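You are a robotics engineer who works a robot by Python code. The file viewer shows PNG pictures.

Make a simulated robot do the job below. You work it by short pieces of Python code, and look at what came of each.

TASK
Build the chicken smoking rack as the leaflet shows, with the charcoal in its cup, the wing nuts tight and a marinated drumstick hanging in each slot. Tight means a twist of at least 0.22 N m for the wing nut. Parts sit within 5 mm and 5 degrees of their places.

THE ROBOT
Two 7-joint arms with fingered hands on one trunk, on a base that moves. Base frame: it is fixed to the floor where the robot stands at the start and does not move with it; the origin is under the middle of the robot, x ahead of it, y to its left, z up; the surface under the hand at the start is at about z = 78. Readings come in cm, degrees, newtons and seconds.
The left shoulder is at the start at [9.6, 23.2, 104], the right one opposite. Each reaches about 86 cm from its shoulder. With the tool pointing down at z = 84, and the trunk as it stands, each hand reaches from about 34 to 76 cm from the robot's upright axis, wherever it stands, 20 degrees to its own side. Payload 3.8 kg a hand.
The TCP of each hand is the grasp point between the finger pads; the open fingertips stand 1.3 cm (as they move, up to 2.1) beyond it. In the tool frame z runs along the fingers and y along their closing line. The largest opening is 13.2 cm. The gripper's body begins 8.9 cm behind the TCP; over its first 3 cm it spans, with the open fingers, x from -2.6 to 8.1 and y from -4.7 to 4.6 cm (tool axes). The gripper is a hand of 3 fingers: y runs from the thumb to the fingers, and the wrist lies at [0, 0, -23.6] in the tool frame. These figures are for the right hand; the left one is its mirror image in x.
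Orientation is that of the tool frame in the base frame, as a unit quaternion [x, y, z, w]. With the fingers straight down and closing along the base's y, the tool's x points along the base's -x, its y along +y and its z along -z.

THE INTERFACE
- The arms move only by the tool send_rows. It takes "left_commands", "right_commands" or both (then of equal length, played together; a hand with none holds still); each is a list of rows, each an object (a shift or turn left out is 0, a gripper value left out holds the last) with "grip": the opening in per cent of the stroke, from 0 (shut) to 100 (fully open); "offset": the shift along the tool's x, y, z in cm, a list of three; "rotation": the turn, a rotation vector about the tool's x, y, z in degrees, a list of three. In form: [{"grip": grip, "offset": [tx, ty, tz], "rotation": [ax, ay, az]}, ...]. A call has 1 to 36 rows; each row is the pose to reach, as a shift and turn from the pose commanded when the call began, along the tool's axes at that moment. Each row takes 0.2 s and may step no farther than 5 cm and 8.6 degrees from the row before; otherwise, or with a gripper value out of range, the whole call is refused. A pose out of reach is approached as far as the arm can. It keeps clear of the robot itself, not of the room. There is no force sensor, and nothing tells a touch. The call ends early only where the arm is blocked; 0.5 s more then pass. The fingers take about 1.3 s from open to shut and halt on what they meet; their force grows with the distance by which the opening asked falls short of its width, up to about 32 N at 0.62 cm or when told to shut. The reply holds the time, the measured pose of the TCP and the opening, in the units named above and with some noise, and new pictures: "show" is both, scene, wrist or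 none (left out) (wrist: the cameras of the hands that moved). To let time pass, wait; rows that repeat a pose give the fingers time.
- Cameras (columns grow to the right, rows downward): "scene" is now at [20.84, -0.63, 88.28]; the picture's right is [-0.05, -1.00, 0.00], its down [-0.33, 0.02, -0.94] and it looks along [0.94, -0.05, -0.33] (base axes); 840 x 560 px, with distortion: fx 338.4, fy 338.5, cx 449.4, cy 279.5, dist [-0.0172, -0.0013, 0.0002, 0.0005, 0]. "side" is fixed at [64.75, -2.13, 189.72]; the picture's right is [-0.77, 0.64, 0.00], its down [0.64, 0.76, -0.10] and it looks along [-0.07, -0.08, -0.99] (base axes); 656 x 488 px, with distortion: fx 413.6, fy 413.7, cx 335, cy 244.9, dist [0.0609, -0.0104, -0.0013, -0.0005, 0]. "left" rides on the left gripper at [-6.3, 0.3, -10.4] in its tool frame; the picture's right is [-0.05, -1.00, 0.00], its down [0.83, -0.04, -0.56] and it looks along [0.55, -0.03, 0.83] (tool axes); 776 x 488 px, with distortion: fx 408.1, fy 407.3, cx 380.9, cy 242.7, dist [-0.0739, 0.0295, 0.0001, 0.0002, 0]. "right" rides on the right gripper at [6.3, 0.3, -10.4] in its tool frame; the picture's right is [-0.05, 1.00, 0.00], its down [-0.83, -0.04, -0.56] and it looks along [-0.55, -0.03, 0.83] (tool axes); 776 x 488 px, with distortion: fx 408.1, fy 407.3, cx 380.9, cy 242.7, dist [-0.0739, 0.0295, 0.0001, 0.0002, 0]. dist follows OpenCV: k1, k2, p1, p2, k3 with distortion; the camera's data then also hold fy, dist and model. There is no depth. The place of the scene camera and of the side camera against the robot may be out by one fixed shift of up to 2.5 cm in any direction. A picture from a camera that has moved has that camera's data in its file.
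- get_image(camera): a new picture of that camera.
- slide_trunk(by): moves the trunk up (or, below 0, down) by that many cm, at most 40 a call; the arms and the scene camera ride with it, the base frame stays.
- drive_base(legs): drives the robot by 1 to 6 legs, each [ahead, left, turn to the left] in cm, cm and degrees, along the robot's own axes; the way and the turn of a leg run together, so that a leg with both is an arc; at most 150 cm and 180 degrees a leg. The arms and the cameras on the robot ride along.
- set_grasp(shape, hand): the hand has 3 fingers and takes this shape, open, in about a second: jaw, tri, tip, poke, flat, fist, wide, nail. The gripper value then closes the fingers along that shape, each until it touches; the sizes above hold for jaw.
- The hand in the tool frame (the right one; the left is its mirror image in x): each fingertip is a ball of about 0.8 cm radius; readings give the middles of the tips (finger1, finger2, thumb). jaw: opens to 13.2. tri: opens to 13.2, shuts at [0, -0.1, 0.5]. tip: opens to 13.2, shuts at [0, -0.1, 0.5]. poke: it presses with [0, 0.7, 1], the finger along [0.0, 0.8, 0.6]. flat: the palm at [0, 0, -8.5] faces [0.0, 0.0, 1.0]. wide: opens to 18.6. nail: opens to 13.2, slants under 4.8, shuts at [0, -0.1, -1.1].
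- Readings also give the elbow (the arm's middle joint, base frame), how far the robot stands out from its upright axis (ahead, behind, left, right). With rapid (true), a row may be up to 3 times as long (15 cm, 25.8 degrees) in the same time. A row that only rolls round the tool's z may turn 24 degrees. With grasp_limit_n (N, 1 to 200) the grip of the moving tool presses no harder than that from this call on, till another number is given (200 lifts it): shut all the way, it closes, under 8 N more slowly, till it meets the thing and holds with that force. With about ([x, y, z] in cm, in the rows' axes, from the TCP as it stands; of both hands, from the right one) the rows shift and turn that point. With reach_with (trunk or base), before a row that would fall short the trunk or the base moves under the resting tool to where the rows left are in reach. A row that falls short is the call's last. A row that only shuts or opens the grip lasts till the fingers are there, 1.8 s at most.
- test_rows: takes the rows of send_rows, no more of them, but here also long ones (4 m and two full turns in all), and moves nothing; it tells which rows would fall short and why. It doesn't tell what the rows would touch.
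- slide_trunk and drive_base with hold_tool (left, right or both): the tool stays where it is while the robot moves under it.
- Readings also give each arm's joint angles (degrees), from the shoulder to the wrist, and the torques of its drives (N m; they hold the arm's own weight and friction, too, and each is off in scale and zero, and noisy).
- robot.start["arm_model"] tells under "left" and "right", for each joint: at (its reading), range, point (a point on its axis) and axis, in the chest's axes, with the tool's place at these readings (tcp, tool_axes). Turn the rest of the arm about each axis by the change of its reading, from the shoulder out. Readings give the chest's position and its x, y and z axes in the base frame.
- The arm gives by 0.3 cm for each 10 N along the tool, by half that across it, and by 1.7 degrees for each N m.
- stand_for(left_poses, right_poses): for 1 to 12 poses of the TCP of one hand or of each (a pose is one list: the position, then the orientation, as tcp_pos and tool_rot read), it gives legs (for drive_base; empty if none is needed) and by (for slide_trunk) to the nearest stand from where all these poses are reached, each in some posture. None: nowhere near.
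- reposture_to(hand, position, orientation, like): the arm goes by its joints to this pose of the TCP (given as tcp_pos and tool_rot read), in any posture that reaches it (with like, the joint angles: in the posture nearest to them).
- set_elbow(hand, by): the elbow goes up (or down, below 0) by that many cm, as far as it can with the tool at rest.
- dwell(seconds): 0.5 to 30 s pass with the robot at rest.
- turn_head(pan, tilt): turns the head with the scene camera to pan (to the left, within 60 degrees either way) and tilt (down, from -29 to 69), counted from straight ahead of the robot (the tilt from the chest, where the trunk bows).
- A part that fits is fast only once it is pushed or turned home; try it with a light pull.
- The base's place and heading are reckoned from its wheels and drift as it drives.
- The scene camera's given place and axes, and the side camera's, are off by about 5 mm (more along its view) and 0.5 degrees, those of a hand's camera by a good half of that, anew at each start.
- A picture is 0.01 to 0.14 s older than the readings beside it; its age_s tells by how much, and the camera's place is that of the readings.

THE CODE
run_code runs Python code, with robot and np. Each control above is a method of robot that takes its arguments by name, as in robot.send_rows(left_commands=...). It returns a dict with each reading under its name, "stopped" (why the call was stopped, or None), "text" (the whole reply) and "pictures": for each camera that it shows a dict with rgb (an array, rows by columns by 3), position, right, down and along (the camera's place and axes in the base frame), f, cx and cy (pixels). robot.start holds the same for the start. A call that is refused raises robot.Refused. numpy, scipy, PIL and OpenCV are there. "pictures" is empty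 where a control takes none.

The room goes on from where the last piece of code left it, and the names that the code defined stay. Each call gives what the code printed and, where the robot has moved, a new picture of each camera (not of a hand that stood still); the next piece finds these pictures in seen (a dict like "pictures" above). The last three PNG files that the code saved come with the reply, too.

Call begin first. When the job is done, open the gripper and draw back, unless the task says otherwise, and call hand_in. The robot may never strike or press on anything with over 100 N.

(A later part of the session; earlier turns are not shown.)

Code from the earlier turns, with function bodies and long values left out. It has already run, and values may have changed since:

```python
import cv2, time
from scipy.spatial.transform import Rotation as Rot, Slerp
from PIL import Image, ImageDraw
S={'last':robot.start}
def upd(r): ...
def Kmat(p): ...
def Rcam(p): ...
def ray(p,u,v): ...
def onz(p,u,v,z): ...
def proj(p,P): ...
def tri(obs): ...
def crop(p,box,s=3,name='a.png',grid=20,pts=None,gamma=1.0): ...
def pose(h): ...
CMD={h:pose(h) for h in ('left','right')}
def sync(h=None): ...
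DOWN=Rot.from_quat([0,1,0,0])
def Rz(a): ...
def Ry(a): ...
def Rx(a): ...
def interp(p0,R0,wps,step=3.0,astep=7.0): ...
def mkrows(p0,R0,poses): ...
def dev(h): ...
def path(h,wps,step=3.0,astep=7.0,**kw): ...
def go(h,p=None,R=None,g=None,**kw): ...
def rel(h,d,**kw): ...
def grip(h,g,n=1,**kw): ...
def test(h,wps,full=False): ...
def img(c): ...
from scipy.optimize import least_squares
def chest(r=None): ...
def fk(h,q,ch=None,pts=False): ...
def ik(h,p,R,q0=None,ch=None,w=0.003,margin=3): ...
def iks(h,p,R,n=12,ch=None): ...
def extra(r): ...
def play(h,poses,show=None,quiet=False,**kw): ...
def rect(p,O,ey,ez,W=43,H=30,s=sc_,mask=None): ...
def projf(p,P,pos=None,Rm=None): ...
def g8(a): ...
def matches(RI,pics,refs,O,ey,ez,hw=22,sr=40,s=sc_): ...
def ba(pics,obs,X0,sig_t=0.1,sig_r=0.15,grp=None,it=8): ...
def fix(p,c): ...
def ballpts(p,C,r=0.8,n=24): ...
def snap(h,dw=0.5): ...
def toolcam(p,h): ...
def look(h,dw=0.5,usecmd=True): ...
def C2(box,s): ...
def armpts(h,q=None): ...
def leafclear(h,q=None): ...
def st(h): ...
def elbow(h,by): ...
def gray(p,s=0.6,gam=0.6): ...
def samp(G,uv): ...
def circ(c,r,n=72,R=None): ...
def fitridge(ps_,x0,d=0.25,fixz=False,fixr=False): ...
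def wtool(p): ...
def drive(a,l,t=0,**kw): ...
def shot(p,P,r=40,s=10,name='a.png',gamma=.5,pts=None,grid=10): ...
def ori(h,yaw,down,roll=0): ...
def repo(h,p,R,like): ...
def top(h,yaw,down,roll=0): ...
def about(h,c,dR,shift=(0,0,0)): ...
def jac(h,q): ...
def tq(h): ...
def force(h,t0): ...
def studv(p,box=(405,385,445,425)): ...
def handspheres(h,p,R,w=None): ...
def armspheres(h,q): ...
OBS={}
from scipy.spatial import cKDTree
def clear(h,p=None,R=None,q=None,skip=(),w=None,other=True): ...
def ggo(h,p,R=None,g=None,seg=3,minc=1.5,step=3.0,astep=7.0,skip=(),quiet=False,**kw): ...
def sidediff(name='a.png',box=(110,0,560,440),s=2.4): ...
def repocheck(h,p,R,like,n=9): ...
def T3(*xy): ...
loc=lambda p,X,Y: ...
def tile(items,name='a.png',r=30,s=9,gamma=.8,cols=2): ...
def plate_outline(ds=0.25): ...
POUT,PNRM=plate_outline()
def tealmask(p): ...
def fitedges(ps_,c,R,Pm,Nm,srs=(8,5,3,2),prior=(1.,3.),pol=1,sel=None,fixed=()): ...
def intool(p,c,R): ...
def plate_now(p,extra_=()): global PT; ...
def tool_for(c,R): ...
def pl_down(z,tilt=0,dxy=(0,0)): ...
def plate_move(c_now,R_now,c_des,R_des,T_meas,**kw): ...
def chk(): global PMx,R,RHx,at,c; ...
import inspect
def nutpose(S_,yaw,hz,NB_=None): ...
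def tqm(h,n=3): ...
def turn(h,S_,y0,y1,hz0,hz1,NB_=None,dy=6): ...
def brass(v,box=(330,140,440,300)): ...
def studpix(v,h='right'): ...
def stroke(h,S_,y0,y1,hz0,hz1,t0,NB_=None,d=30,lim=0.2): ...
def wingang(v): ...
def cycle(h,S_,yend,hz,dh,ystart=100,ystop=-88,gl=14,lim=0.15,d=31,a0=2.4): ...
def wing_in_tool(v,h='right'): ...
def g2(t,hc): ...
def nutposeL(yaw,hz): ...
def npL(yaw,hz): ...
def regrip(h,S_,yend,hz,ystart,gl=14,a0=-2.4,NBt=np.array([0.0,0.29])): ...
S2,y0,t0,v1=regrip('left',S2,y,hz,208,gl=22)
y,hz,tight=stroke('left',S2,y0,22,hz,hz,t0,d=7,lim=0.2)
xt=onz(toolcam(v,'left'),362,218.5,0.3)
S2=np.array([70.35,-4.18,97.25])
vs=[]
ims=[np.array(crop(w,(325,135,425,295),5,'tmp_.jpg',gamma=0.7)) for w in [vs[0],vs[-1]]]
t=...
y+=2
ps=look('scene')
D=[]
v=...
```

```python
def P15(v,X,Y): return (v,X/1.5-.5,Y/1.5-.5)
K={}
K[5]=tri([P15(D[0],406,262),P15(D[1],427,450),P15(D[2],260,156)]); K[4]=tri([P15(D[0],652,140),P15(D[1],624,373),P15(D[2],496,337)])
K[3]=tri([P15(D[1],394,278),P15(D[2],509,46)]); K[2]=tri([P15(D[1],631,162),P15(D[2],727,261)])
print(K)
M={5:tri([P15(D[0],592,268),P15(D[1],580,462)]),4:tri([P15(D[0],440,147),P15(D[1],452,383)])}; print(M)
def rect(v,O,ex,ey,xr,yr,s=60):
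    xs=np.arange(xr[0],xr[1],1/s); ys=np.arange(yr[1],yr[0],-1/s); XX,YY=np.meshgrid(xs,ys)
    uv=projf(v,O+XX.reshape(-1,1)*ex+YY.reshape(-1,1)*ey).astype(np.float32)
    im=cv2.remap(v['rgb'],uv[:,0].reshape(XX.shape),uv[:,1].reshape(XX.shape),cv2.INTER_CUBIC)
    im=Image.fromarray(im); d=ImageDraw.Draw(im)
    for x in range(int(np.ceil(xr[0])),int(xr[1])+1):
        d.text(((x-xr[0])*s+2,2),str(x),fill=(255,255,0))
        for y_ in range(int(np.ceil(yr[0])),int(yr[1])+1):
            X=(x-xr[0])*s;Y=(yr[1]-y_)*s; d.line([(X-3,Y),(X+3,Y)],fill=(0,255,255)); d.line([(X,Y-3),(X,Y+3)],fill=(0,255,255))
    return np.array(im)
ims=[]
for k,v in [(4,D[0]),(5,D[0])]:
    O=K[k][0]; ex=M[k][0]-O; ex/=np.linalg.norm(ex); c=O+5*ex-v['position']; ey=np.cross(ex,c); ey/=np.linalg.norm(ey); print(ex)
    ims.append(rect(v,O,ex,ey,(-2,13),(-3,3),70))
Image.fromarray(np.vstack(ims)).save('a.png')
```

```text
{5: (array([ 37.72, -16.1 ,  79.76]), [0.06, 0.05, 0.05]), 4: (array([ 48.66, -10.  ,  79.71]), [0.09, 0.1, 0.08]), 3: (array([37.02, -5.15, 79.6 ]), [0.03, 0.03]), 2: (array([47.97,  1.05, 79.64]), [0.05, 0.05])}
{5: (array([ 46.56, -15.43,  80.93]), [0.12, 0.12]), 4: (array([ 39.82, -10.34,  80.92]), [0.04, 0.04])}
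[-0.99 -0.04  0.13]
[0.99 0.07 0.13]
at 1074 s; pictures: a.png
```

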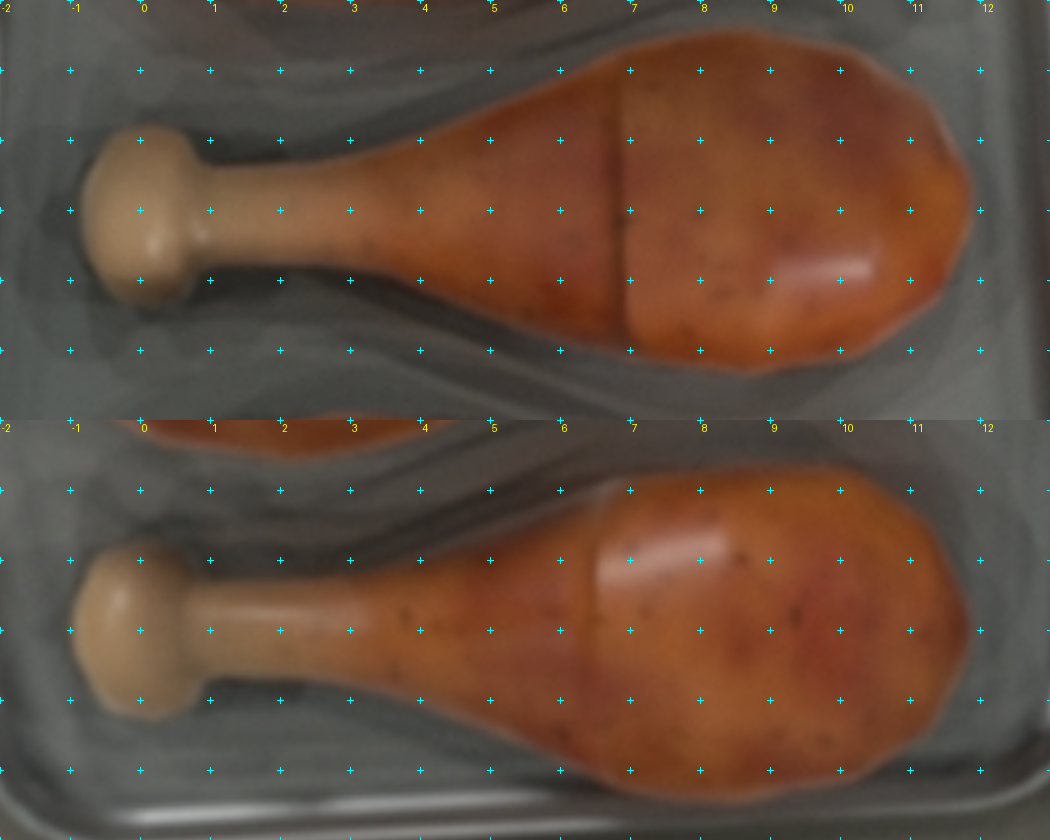

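```python
PROF=np.array([(-0.85,0),(-0.75,0.45),(-0.5,0.88),(-0.2,1.17),(0.15,1.28),(0.5,1.18),(0.75,0.9),(0.95,0.73),(1.5,0.70),(2.4,0.72),(3.0,0.79),(3.5,0.9),(4,1.08),(5,1.5),(6,1.9),(7,2.24),(8.5,2.42),(10,2.28),(11.2,1.6),(11.7,0.7),(11.85,0)])
PC=np.array([71.4,-19.45,95.4]); PY=94.0
def slot(k): return PC+k*5.635*np.array([np.cos(np.radians(PY)),np.sin(np.radians(PY)),0])
def HZ(yaw): return top('left',yaw,0)
print(HZ(0).as_matrix().round(2))
def sols(h,P,R,n=30,ch=None):
    out=[]
    for q,el in iks(h,P,R,n,ch):
        if q[0]>20 and all(np.abs(q-o[0]).max()>15 for o in out): out.append((q,el))
    return sorted(out,key=lambda a:(a[0][5]>0,a[1][2]))
for k,yaw in [(-2,-28),(0,-10),(2,15)]:
    P=slot(k)+[0,0,-3]; print('slot',k)
    for q,el in sols('left',P,HZ(yaw)): print('  ',q.round(),el.round(),clear('left',P,HZ(yaw),q,w=3)['leaflet'])
for nm,P,R in [('s5',(42,-15.8,80.7),Rx(8)*Rz(184)*Ry(7.5)*DOWN),('s4',(44.5,-10.2,80.7),Rx(20)*Rz(2)*Ry(7.5)*DOWN)]:
    print(nm)
    for q,el in sols('left',np.array(P),R): print('  ',q.round(),el.round())
```

```text
[[-0.  0.  1.]
 [ 0.  1.  0.]
 [-1.  0. -0.]]
slot -2
   [ 74. -14.  -1.  40. -81.  -4. 169.] [26. -4. 95.] 8.5
   [  74.  -17.    6.   38. -118.   -2. -161.] [26. -4. 96.] 8.4
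   [  74.  -17.    8.   38. -140.   -1. -141.] [26. -5. 96.] 8.3
   [  74.  -18.    9.   38. -161.   -1. -121.] [26. -5. 96.] 8.3
   [  86.    4.  -66.   39.  -51.  -28. -151.] [ 32.   2. 100.] 9.0
   [  95.    6.  -90.   39.  -38.  -34. -139.] [ 33.   1. 104.] 8.9
   [ 74. -16.   3.  39.  79.   3.   4.] [26. -4. 96.] 8.4
   [ 74. -17.   6.  39.  63.   2.  17.] [26. -5. 96.] 8.4
   [ 74. -17.   8.  39.  43.   1.  35.] [26. -5. 96.] 8.3
   [ 74. -18.   9.  39.  27.   1.  51.] [25. -5. 96.] 8.3
   [ 74. -18.  10.  39.   6.   1.  71.] [25. -5. 96.] 8.3
   [ 74. -18.  11.  39. -12.   1.  88.] [25. -5. 96.] 8.3
   [ 75.  -8. -19.  38. 100.  11.   7.] [28. -2. 96.] 8.8
   [ 78.  -2. -38.  39. 112.  18.  14.] [29.  0. 97.] 8.9
   [ 85.   4. -63.  39. 127.  27.  27.] [ 32.   2. 100.] 9.0
slot 0
   [ 59. -20.   7.  63. -66. -14. 138.] [21. -4. 90.] 10.8
   [ 65.   4. -35.  63. -52. -38. 169.] [27.  6. 91.] 10.7
   [  82.   17.  -70.   64.  -33.  -54. -167.] [33.  9. 99.] 10.7
   [ 109.   15. -120.   64.   -3.  -64. -132.] [ 36.   4. 111.] 10.7
   [ 60. -12.  -7.  63. 116.  23. -30.] [22. -0. 90.] 10.7
   [ 65.   4. -34.  63. 127.  38. -11.] [27.  6. 91.] 10.7
   [ 76.  15. -60.  64. 141.  50.   6.] [31.  9. 96.] 10.8
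slot 2
   [ 57. -14.  -2.  66. -84. -42. 162.] [21. -1. 89.] 11.5
   [ 62.   3. -29.  66. -61. -60. 169.] [26.  6. 90.] 11.5
   [  81.   20.  -71.   67.  -26.  -80. -169.] [33. 11. 99.] 11.5
   [ 103.   19. -110.   67.    6.  -84. -144.] [ 36.   7. 109.] 11.5
   [ 58. -10.  -9.  66. 102.  46. -17.] [22.  1. 89.] 11.5
   [ 58. -20.   7.  66.  87.  36. -18.] [20. -4. 90.] 11.5
   [ 66.   9. -41.  66. 129.  67.  -6.] [28.  8. 92.] 11.5
   [ 111.   15. -125.   66. -161.   82.   46.] [ 36.   4. 113.] 11.5
s5
   [  78.   15.  -56.   92.   49. -112.   -8.] [32.  9. 98.]
   [107.  25. -91.  92.  81. -81.   6.] [ 36.   9. 113.]
s4
   [  89.   18.  -64.   72.   69. -112.  163.] [ 35.   9. 103.]
   [  89.   18.  -64.   72. -111.  112.  -17.] [ 35.   9. 103.]
   [101.  22. -84.  72. -92.  98. -14.] [ 36.   9. 110.]
   [ 114.   21. -105.   72.  -74.   84.  -16.] [ 36.   6. 116.]
   [ 135.    6. -144.   71.  -29.   61.  -35.] [ 32.  -3. 124.]
at 1074 s; pictures: none, as the robot has not moved
```

```python
ggo('left',np.array([41,6,104.]),Rz(130)*DOWN,g=30,skip=('clutter',))
Pf=np.array([41,6,104.]); Rf=Rz(184)*DOWN
q=repocheck('left',Pf,Rf,[125,60,-100,105,112,-80,-25],n=13)
print({k:(v.min(0).round(),v.max(0).round()) for k,v in OBS.items()})
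```

```text
[1075.8] left p=[ 41.49   5.96 103.77] dev=[ 0.49 -0.04 -0.23] drot=[-0.16  0.2  -0.41] w=3.84 q=[148.3, 70.5, -118.6, 111.3, -57.5, 73.1, 95.5] el=[23.08, 28.69, 134.62] lc=36.6  
     min clearance (18.9, 'leaflet')
q [132.36  74.4  -96.15 112.97 115.39 -83.61 -23.51] 0.0 elbow [ 24.9   31.13 129.68]
   [ 41.65   6.02 103.7 ] clutter 18.9
   [ 40.37  -1.91 105.06] clutter 19.7
   [ 40.52  -8.63 108.67] leaflet 18.7
   [ 42.4  -13.33 113.44] leaflet 16.1
   [ 45.88 -15.56 118.07] leaflet 16.7
   [ 50.34 -15.35 121.36] leaflet 19.3
   [ 54.81 -13.13 122.46] leaflet 21.9
   [ 58.24  -9.58 121.13] wall 21.1
   [ 59.66  -5.52 117.72] wall 20.0
   [ 58.49  -1.63 113.13] plate 17.5
   [ 54.61   1.62 108.55] plate 17.0
   [ 48.48   4.1  105.19] plate 19.0
   [ 41.   6. 104.] clutter 19.2
{'leaflet': (array([ 33., -69.,  79.]), array([ 50., -28., 105.])), 'wall': (array([ 77., -80.,  78.]), array([ 86.,  58., 148.])), 'jug': (array([32., 28., 82.]), array([50., 46., 94.])), 'tumbler': (array([62., 40., 80.]), array([ 72.,  50., 101.])), 'clutter': (array([ 37., -60.,  83.]), array([65., 28., 83.])), 'postR': (array([ 72., -35.,  82.]), array([ 72., -35.,  97.])), 'postL': (array([70., -4., 82.]), array([70., -4., 97.])), 'plate': (array([ 67., -36.,  95.]), array([75., -2., 95.]))}
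at 1076 s; pictures: scene, left, side
```

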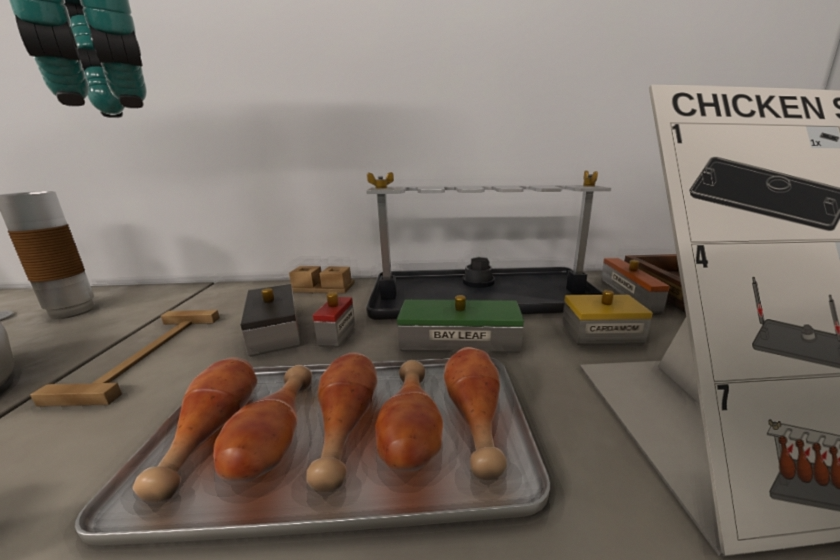

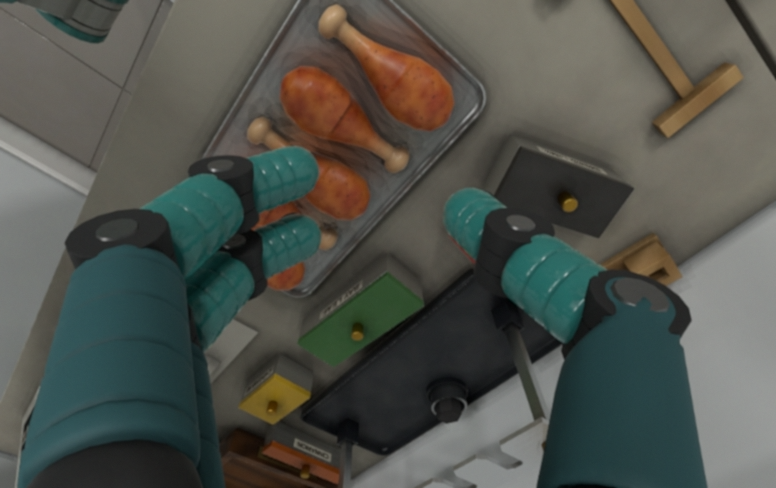

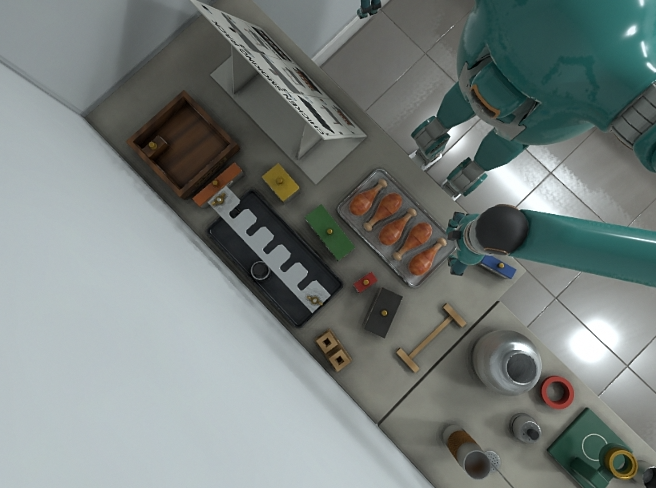

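```python
try:
    repo('left',Pf,Rf,q)
except robot.Refused as e:
    print('refused',e)
```

```text
[1080.4] left p=[ 40.99   5.97 103.95] dev=[-0.01 -0.03 -0.05] drot=[ 0.23  0.01 -0.1 ] w=3.85 q=[133.7, 74.7, -96.7, 113.1, 115.7, -83.8, -23.6] el=[24.71, 31.1, 129.47] lc=36.9
at 1080 s; pictures: scene, left, side
```

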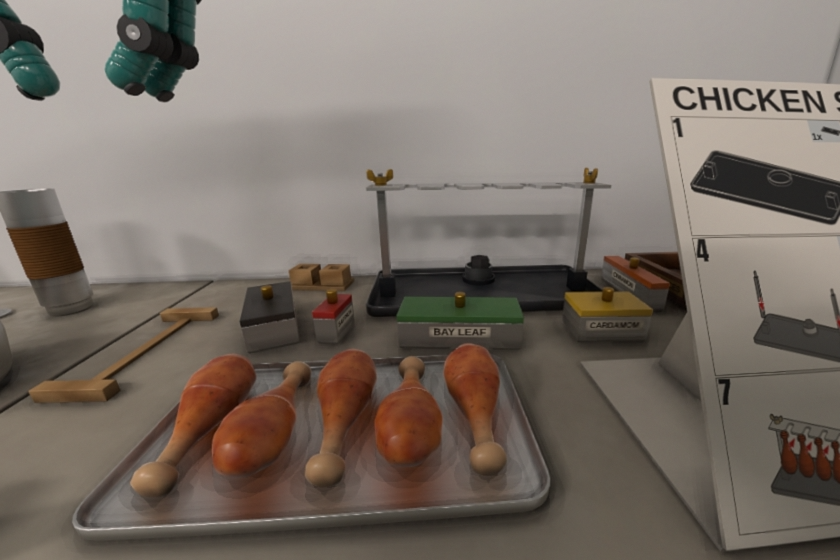

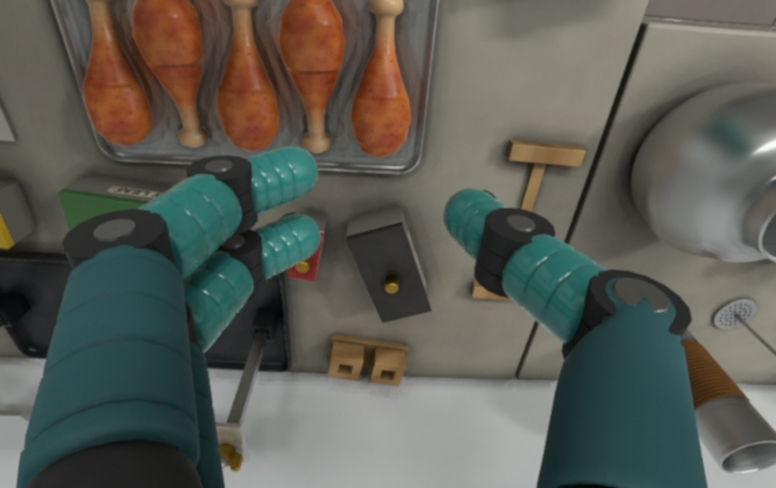

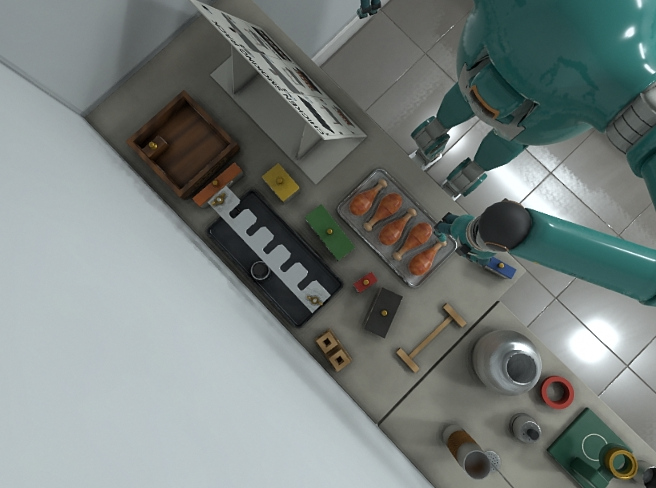

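```python
SG=4.2
def stickspheres(P,R,sg=SG):
    s=np.array([0.1,2,4,5.5,7,8.5,9.7]); r=np.array([1.3,.8,1.1,1.8,2.3,2.45,2.3])
    return P+R.apply(np.c_[s-sg,0*s,0*s+0.3]),r
def jpath(h,q0,q1,P0,R0,P1,R1,step=2.5,astep=6.5):
    ts=np.linspace(0,1,241); F=[fk(h,q0+(q1-q0)*t) for t in ts]
    e0=P0-F[0][0]; e1=P1-F[-1][0]
    d0=(R0*Rot.from_matrix(F[0][1]).inv()).as_rotvec(); d1=(R1*Rot.from_matrix(F[-1][1]).inv()).as_rotvec()
    out=[]; Pp,Rp=P0,R0
    for t,(P,Rm) in zip(ts[1:],F[1:]):
        P=P+e0*(1-t)+e1*t; R=Rot.from_rotvec(d0*(1-t)+d1*t)*Rot.from_matrix(Rm)
        if np.linalg.norm(P-Pp)>step or np.degrees((R*Rp.inv()).magnitude())>astep or t==1:
            out.append((P,R,q0+(q1-q0)*t)); Pp,Rp=P,R
    return out
def chk(h,pth,every=3):
    for i,(P,R,q) in enumerate(pth):
        if i%every and i!=len(pth)-1: continue
        c=clear(h,P,R,q,w=2.5); C,r=stickspheres(P,R); cs={k:round(float((cKDTree(v).query(C)[0]-r).min()),1) for k,v in OBS.items()}
        k=min(c,key=c.get); k2=min(cs,key=cs.get); print(i,P.round(1),q.round(),k,c[k],'| stick',k2,cs[k2],'zmin',round((C[:,2]-r).min(),1))
PA=np.array([44,-4,96.]); RA=Rz(184)*DOWN
ggo('left',PA,RA,skip=('clutter',))
PB=np.array([60,-10,95.]); RB=HZ(-15)
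qA=np.array(S['last']['left_joint angles']); qB,e=ik('left',PB,RB,[109,30,-115,90,-3,-64,-132]); print(qB,e,armpts('left',qB))
pth=jpath('left',qA,qB,PA,RA,PB,RB); chk('left',pth)
r=robot.test_rows(left_commands=mkrows(*CMD['left'],[(P,R,None) for P,R,q in pth[:36]])); print(len(pth),r['text'])
```

```text
[1082.5] left p=[43.8  -3.99 96.08] dev=[-0.2   0.01  0.08] drot=[ 0.23  0.01 -0.1 ] w=3.85 q=[126.9, 54.9, -98.3, 104.7, 109.8, -74.0, -14.7] el=[31.88, 22.32, 126.75] lc=24.0  
     min clearance (18.3, 'leaflet')
[ 111.67   38.83 -120.7   108.21  -15.68  -82.67 -134.37] 0.0008755208189483705 (array([  4.12,  11.14, 114.45]), array([ 35.91,  16.96, 116.4 ]), array([37.17, -3.9 , 95.01]))
0 [45.3 -3.  95.1] [126.  54. -99. 105. 105. -74. -19.] clutter 10.2 | stick clutter 9.2 zmin 92.5
3 [48.7 -0.7 93.1] [ 125.   53. -101.  105.   93.  -75.  -31.] clutter 7.7 | stick clutter 7.5 zmin 90.9
6 [52.  1. 92.] [ 123.   51. -104.  106.   80.  -76.  -43.] clutter 6.2 | stick clutter 6.4 zmin 89.8
9 [55.   2.1 91.5] [ 122.   49. -106.  106.   67.  -77.  -55.] clutter 5.5 | stick clutter 5.7 zmin 89.1
12 [57.8  2.3 91.5] [ 120.   48. -108.  106.   55.  -78.  -67.] clutter 5.3 | stick clutter 5.1 zmin 88.4
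15 [60.   1.7 91.9] [ 119.   46. -110.  107.   42.  -79.  -79.] clutter 5.4 | stick clutter 4.4 zmin 87.8
18 [61.6  0.3 92.6] [ 117.   45. -113.  107.   30.  -80.  -91.] plate 3.6 | stick clutter 3.9 zmin 87.2
21 [62.4 -1.9 93.3] [ 116.   43. -115.  107.   17.  -80. -103.] plate 2.8 | stick plate 3.5 zmin 86.9
24 [62.3 -4.7 94.1] [ 114.   41. -117.  108.    5.  -81. -115.] plate 3.3 | stick plate 3.0 zmin 86.8
27 [61.1 -8.2 94.7] [ 112.   40. -119.  108.   -9.  -82. -128.] plate 4.3 | stick clutter 3.7 zmin 87.0
29 [ 60. -10.  95.] [ 112.   39. -121.  108.  -16.  -83. -134.] plate 5.4 | stick clutter 3.8 zmin 87.2
30 every row is in reach
left fingertips at the last pose, as now bent (base frame): [[61.2, -7.4, 96.2], [61.2, -7.5, 93.8], [59.7, -12.8, 95.0]]
at 1083 s; pictures: scene, left, side
```

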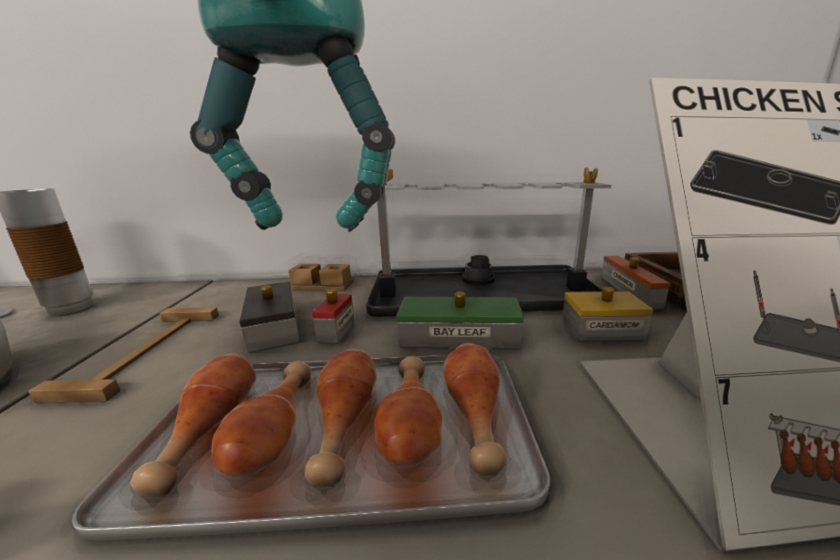

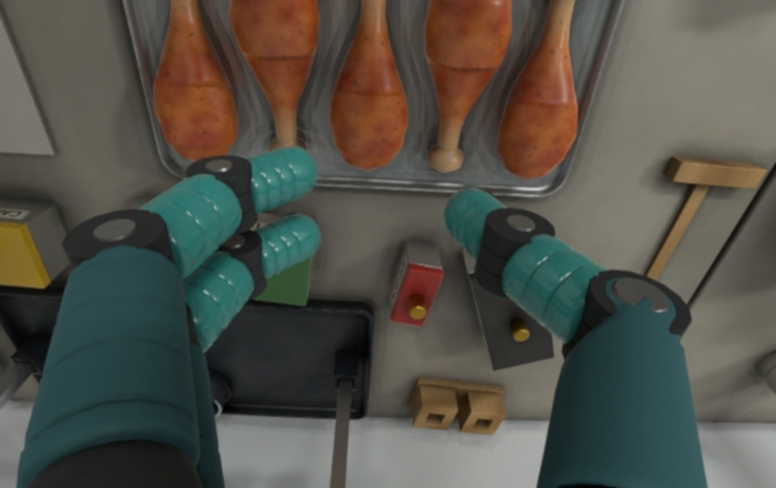

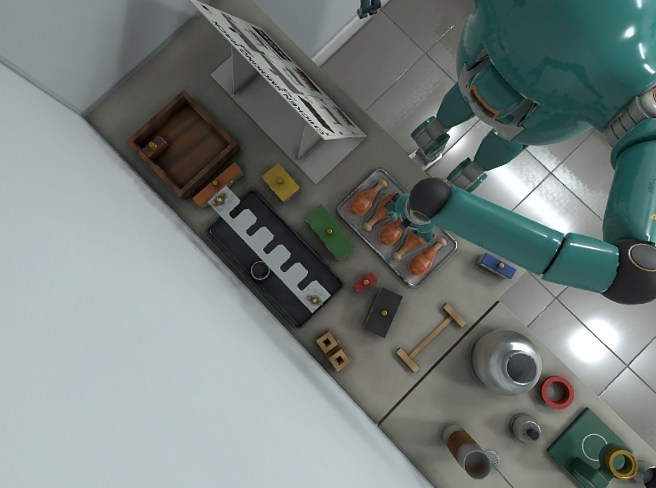

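```python
PA=np.array([41,-4,98.]); PB=np.array([56,-10,97.])
ggo('left',PA,RA,skip=('clutter',))
qA=np.array(S['last']['left_joint angles']); qB,e=ik('left',PB,RB,[112,45,-120,115,-15,-83,-134])
SW=jpath('left',qA,qB,PA,RA,PB,RB); chk('left',SW,5)
def runpath(h,pth,seg=5,minc=2.0):
    for i in range(0,len(pth),seg):
        play(h,[(P,R,None) for P,R,q in pth[i:i+seg]],quiet=True)
        c=clear(h); k=min(c,key=c.get); print(np.round(S['last'][h+'_joint angles']),k,c[k])
        if c[k]<minc: raise RuntimeError(str(c))
runpath('left',SW); st('left')
H1=look('left',1.0)
crop(H1,(0,0,776,488),1.5,'a.png',grid=50,pts=projf(H1,PC+Rz(PY).apply(POUT))[::3])
```

```text
[1083.4] left p=[40.8  -4.   98.05] dev=[-0.2   0.    0.05] drot=[ 0.23 -0.11 -0.1 ] w=3.85 q=[129.2, 57.4, -96.7, 110.9, 111.0, -75.1, -10.3] el=[30.97, 23.3, 128.38] lc=25.4  
     min clearance (18.4, 'leaflet')
0 [42.1 -3.2 97.1] [129.  57. -97. 111. 107. -76. -15.] clutter 12.2 | stick clutter 11.2 zmin 94.6
5 [47.6  0.2 94.2] [ 126.   54. -101.  112.   86.  -78.  -36.] clutter 8.6 | stick clutter 8.6 zmin 92.0
10 [52.6  1.8 93.1] [ 123.   51. -105.  114.   65.  -80.  -57.] clutter 7.1 | stick clutter 7.1 zmin 90.5
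15 [56.5  1.2 93.5] [ 121.   49. -109.  115.   44.  -83.  -78.] clutter 7.0 | stick clutter 5.9 zmin 89.3
20 [58.5 -1.6 94.6] [ 118.   46. -113.  116.   23.  -85. -100.] plate 6.3 | stick clutter 5.1 zmin 88.5
25 [58.1 -6.3 96. ] [ 115.   43. -117.  117.    1.  -88. -122.] plate 7.3 | stick clutter 5.1 zmin 88.5
29 [ 56. -10.  97.] [ 113.   41. -119.  118.  -15.  -89. -138.] clutter 8.1 | stick clutter 5.8 zmin 89.2
[ 128.   54. -102.  112.   91.  -76.  -32.] clutter 8.7
[ 128.   50. -110.  113.   71.  -75.  -51.] clutter 6.8
[ 130.   45. -120.  114.   52.  -75.  -68.] clutter 6.4
[ 131.   39. -128.  115.   33.  -77.  -82.] plate 6.2
[ 126.   37. -129.  117.   11.  -85. -105.] plate 7.0
[ 119.   36. -128.  118.  -11.  -92. -129.] clutter 8.1
[1092.4] left p=[55.99 -9.83 97.08] dev=[-0.01  0.17  0.08] drot=[-0.27 -0.21 -0.02] w=3.84 q=[119.4, 36.5, -127.9, 117.9, -11.0, -91.6, -129.1] el=[35.79, 14.87, 120.53] lc=24.7
at 1093 s; pictures: scene, left, side, a.png
```

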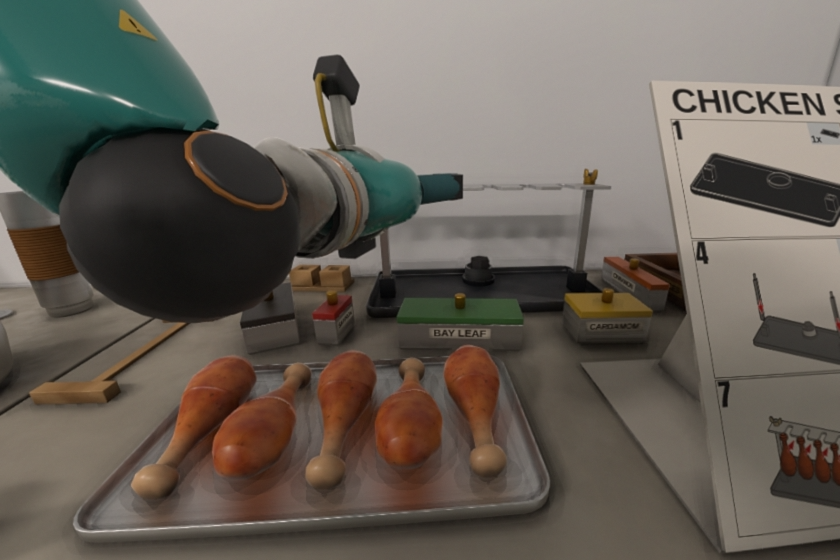

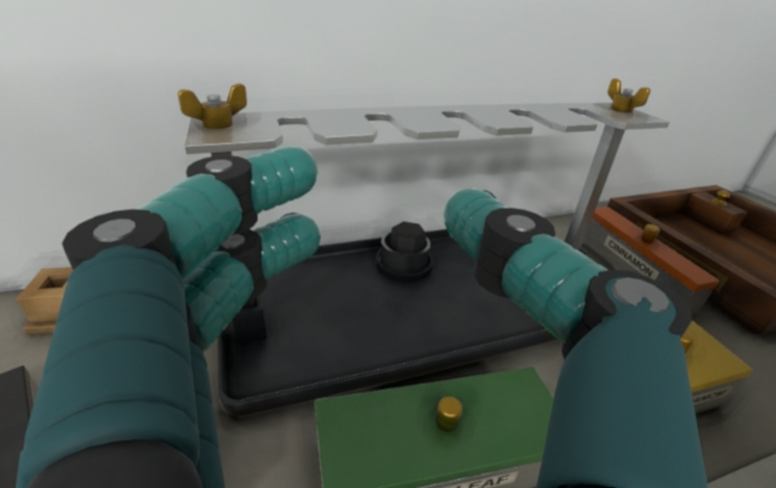

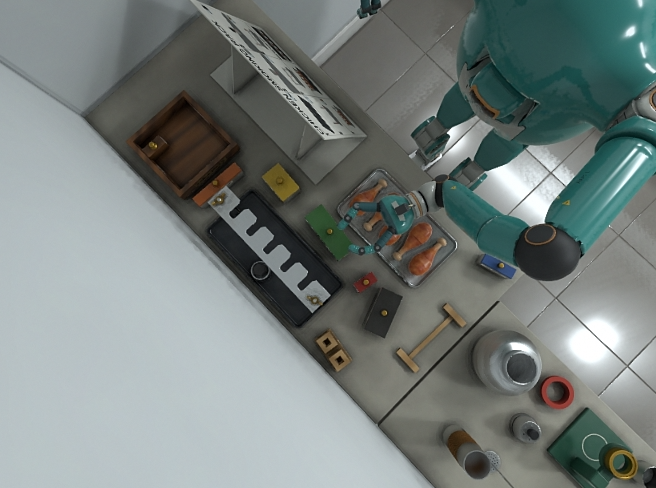

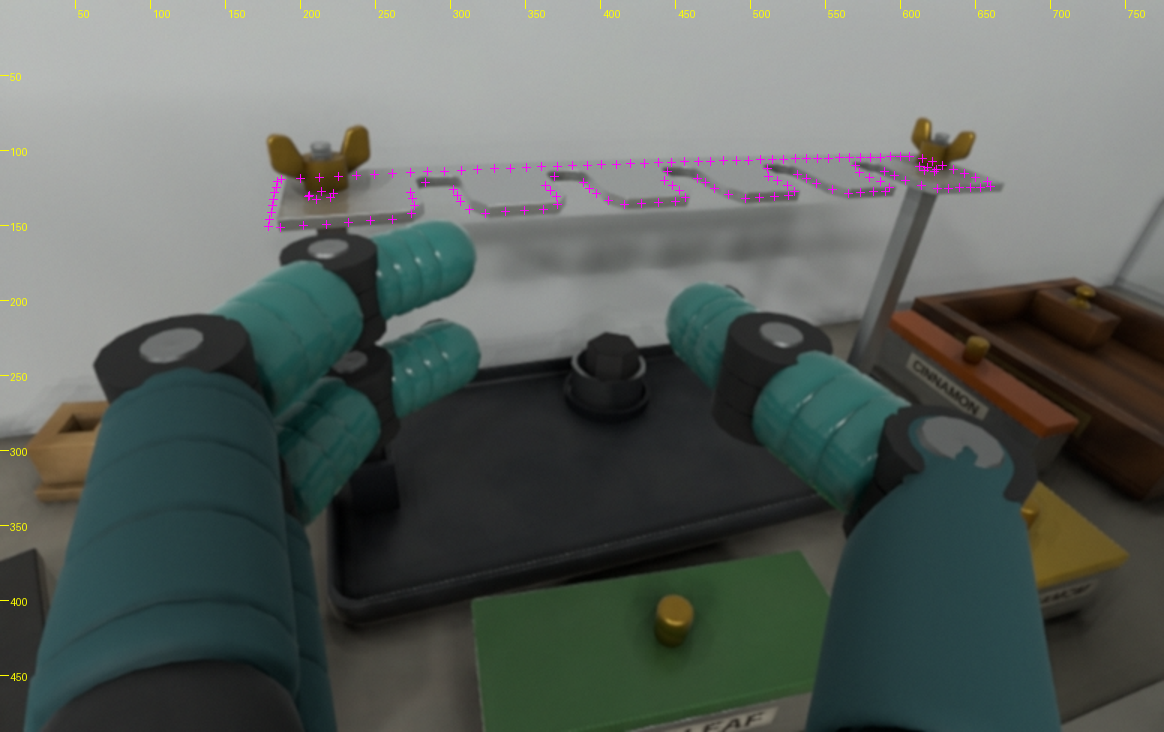

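```python
HV=[]
for P,yaw,dn in [((65,-10,101),-5,12),((66,-25,101),-25,12)]:
    ggo('left',np.array(P,float),top('left',yaw,dn),g=60); HV.append(look('left',1.0))
c,R,info=fitedges(HV,PC,Rz(PY),POUT,PNRM,srs=(8,5,3,2),pol=0); print(c,R.as_euler('zyx',degrees=True),info)
for v,n in zip(HV,'ab'): crop(v,(0,0,776,300),1.8,n+'.png',grid=50,pts=projf(v,c+R.apply(POUT))[::3])
```

```text
[1095.0] left p=[ 65.    -9.99 100.95] dev=[ 0.    0.01 -0.05] drot=[ 0.04  0.19 -0.14] w=7.81 q=[127.4, 37.7, -120.2, 103.1, 15.6, -69.8, -139.6] el=[34.74, 14.12, 125.41] lc=16.2  
     min clearance (3.7, 'plate')
[1098.2] left p=[ 65.83 -25.11 100.97] dev=[-0.17 -0.11 -0.03] drot=[ 0.28  0.16 -0.07] w=7.81 q=[125.4, 25.9, -116.0, 86.1, 8.3, -49.9, -142.0] el=[35.15, 7.53, 122.97] lc=8.4  
     min clearance (3.5, 'plate')
[ 71.51 -19.73  95.59] [93.65  0.49  0.43] (403, 0.45)
at 1099 s; pictures: scene, left, side, a.png, b.png
```

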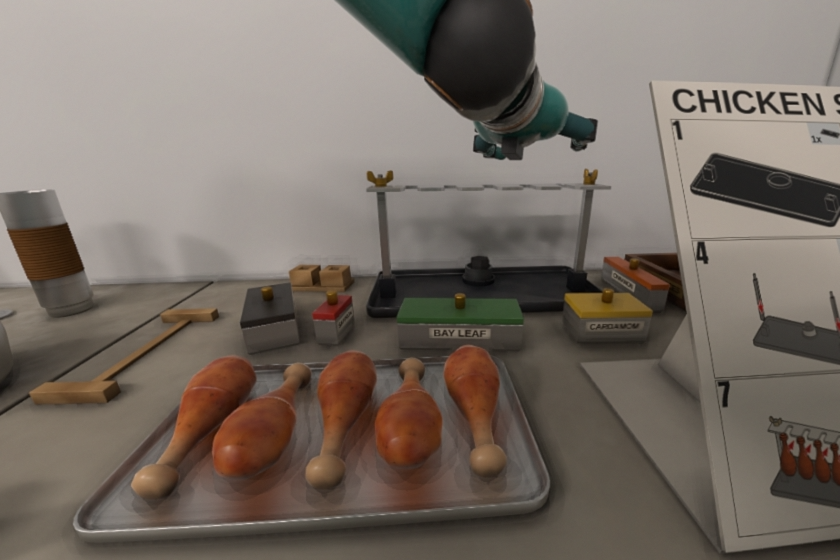

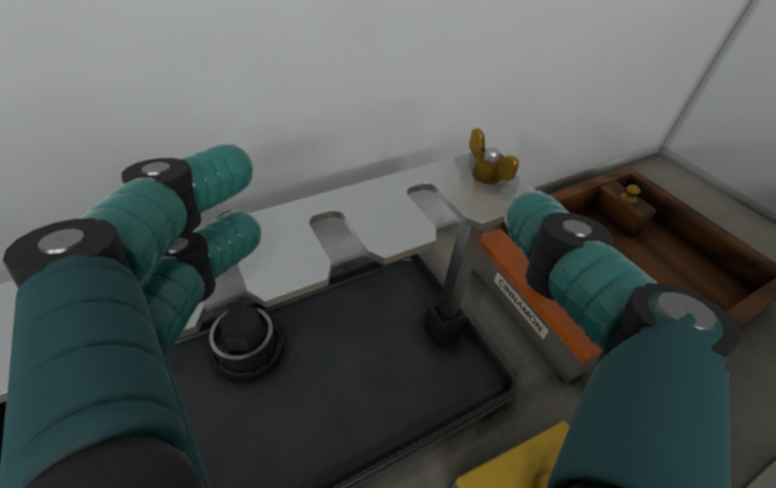

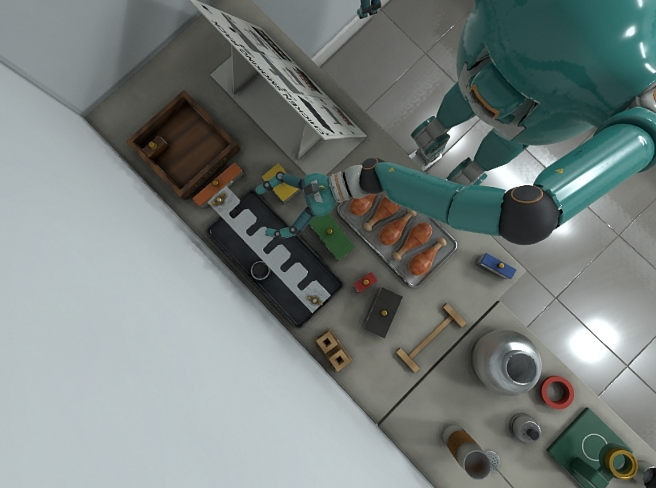

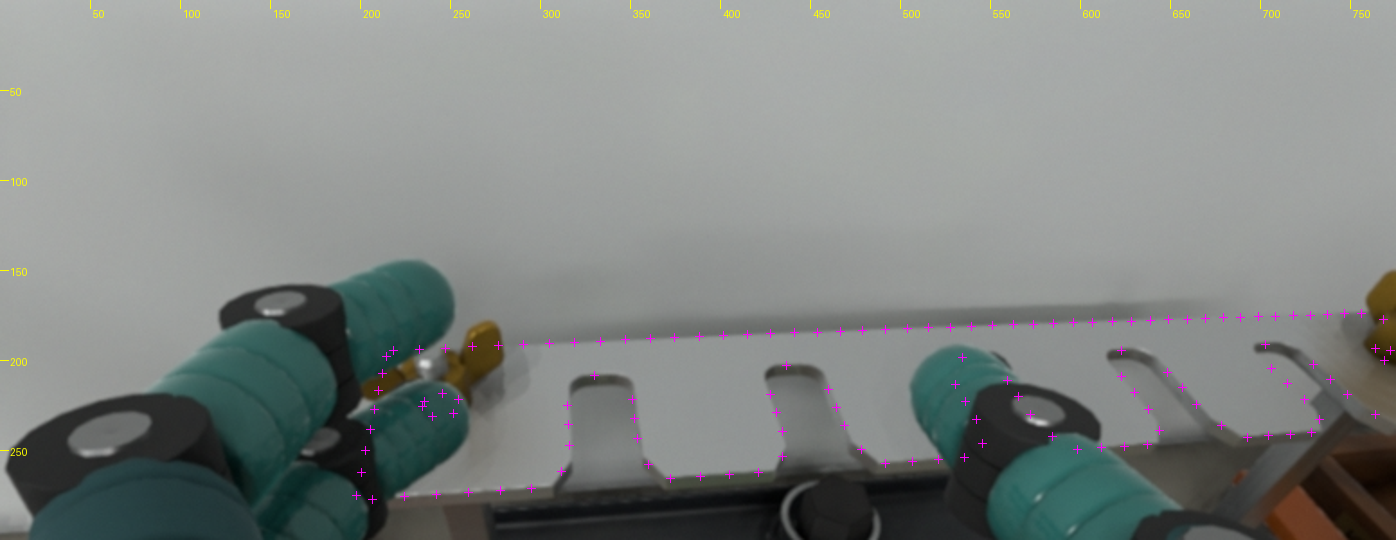

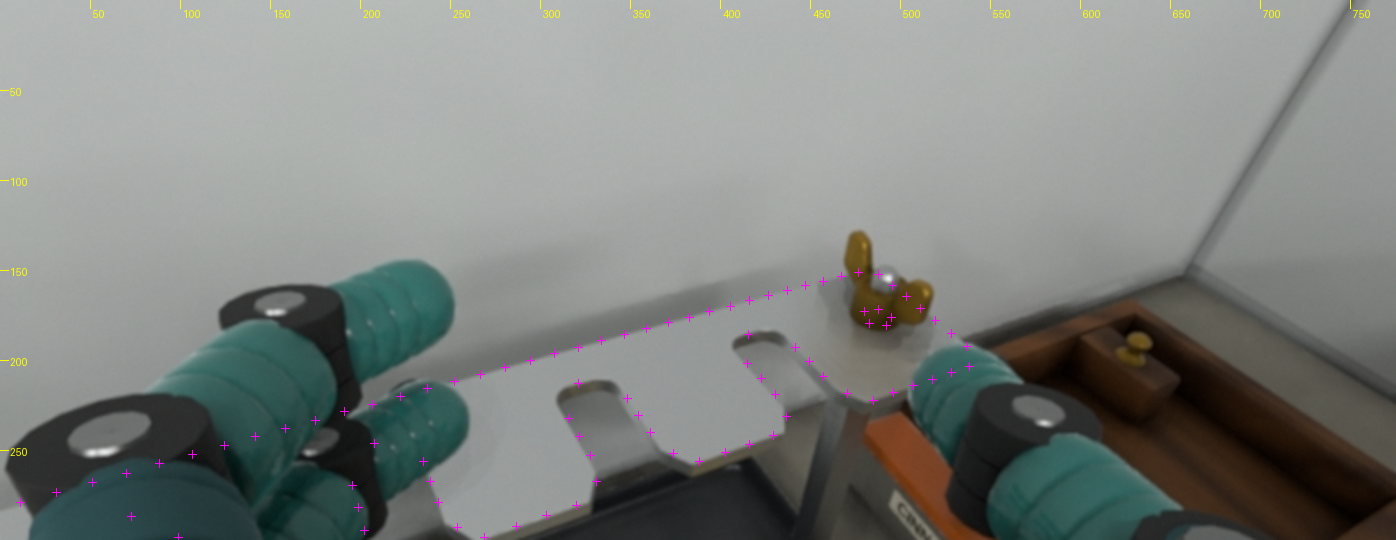

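```python
c2,R2_,info=fitedges(HV+[H1],c,R,POUT,PNRM,srs=(3,2,2),pol=1); print(c2,R2_.as_euler('zyx',degrees=True),info)
PC=c2.copy(); PY=93.65
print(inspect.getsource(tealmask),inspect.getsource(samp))
from scipy.interpolate import PchipInterpolator
RP=PchipInterpolator(PROF[:,0],PROF[:,1])
SS=np.r_[np.linspace(-0.8,0.7,10),np.linspace(1.1,11.0,34),11.3,11.5,11.7,11.8]
def silh(v,C,a):
    O=np.array(v['position']); r=RP(SS); rp=RP(SS,1); W=C+SS[:,None]*a-O; wa=W@a; Wp=W-wa[:,None]*a; d=np.linalg.norm(Wp,axis=1); e1=Wp/d[:,None]; e2=np.cross(a,e1)
    cs=(rp*wa-r)/d; ok=np.abs(cs)<0.999; cs=np.clip(cs,-.999,.999); sn=np.sqrt(1-cs*cs)
    X=[];N=[]
    for sg in (1,-1):
        u=cs[:,None]*e1+sg*sn[:,None]*e2; X.append(C+SS[:,None]*a+r[:,None]*u); n=u-rp[:,None]*a; N.append(n/np.linalg.norm(n,axis=1)[:,None])
    return np.vstack(X),np.vstack(N),np.r_[ok,ok]
def stickness(v):
    a=cv2.GaussianBlur(v['rgb'].astype(np.float32),(0,0),0.7); return (a[...,0]-a[...,2])/(a.sum(2)+30)
def fitstick(vs,C,a,srs=(10,6,4,2.5),pr=(1.5,20),wts=None):
    C=np.array(C,float); a=np.array(a,float)/np.linalg.norm(a); Gs=[stickness(v) for v in vs]; C0,a0=C.copy(),a.copy(); wts=wts or [1]*len(vs)
    for sr in srs:
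        Dd=[]
        for v,G in zip(vs,Gs):
            X,N,ok=silh(v,C,a); uv=projf(v,X); n=projf(v,X+0.02*N)-uv; n/=np.linalg.norm(n,axis=1)[:,None]+1e-9
            ok&=(uv[:,0]>4)&(uv[:,0]<G.shape[1]-5)&(uv[:,1]>4)&(uv[:,1]<G.shape[0]-5); idx=np.where(ok)[0]
            s=np.arange(-sr,sr+.01,.25); prof=np.array([samp(G,uv[idx]+n[idx]*(t-1))-samp(G,uv[idx]+n[idx]*(t+1)) for t in s]).T
            k=prof.argmax(1); T=uv[idx]+n[idx]*s[k][:,None]; out=samp(G,T+3*n[idx]); ins=samp(G,T-3*n[idx])
            good=(prof.max(1)>0.03)&(k>0)&(k<len(s)-1)&(out>-0.04)&(ins>0.08)&(out<ins*0.6)
            Dd.append((v,idx[good],T[good],n[idx][good]))
        e1=np.cross(a,[0.3,0.8,0.5]); e1/=np.linalg.norm(e1); e2=np.cross(a,e1)
        def un(x): b=a+np.radians(x[3])*e1+np.radians(x[4])*e2; return C+x[:3],b/np.linalg.norm(b)
        def f(x):
            c_,b=un(x); return np.r_[np.concatenate([((projf(v,silh(v,c_,b)[0][i])-T)*n).sum(1)*w for (v,i,T,n),w in zip(Dd,wts) if len(i)]),(c_-C0)/pr[0],np.degrees(b-a0)/pr[1]]
        o=least_squares(f,np.zeros(5),loss='soft_l1',f_scale=1.0); C,a=un(o.x)
    return C,a,([len(d[1]) for d in Dd],round(float(np.median(np.abs(o.fun[:-6]))),2))
def spts(v,C,a): X,N,ok=silh(v,C,a); return projf(v,X[ok])
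ggo('left',PB,RB,g=30)
runpath('left',SW[::-1][1:]+[(PA,RA,qA)],seg=10)
D.append(look('left',1.0))
ST={}
for k,C,d in [(5,K[5][0],1),(4,K[4][0],-1),(3,K[3][0],1),(2,K[2][0],-1),(1,(37,6.3,79.7),1)]:
    a=np.array([d,0.04*d,0.13]); ST[k]=fitstick(D,C,a); C,a,i=ST[k]; print(k,C,a,round(np.degrees(np.arctan2(a[1],a[0])),1),round(np.degrees(np.arcsin(a[2])),1),i)
crop(D[1],(150,0,520,360),2.6,'a.png',pts=np.vstack([spts(D[1],*ST[k][:2]) for k in ST]))
```

```text
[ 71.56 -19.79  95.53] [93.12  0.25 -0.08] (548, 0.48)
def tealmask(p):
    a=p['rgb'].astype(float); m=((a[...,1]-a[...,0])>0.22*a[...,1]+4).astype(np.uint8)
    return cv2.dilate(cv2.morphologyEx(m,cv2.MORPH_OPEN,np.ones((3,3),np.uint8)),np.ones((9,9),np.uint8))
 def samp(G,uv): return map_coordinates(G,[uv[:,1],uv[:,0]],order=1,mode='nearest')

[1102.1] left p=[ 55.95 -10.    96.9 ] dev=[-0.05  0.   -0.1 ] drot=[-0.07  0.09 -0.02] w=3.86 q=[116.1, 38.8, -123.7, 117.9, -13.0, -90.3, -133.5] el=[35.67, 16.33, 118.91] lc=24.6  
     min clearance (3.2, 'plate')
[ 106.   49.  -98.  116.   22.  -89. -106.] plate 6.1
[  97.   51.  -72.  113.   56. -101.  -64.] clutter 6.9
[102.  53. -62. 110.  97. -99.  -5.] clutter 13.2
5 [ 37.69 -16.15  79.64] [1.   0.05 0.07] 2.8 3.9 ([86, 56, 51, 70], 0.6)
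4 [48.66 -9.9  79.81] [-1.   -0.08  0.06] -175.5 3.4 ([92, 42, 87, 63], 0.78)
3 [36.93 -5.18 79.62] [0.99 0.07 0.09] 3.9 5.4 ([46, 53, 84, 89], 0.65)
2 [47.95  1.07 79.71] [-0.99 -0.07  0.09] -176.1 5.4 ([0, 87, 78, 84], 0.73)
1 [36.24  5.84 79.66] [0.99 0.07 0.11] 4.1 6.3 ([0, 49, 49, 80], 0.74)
at 1110 s; pictures: scene, left, side, a.png
```

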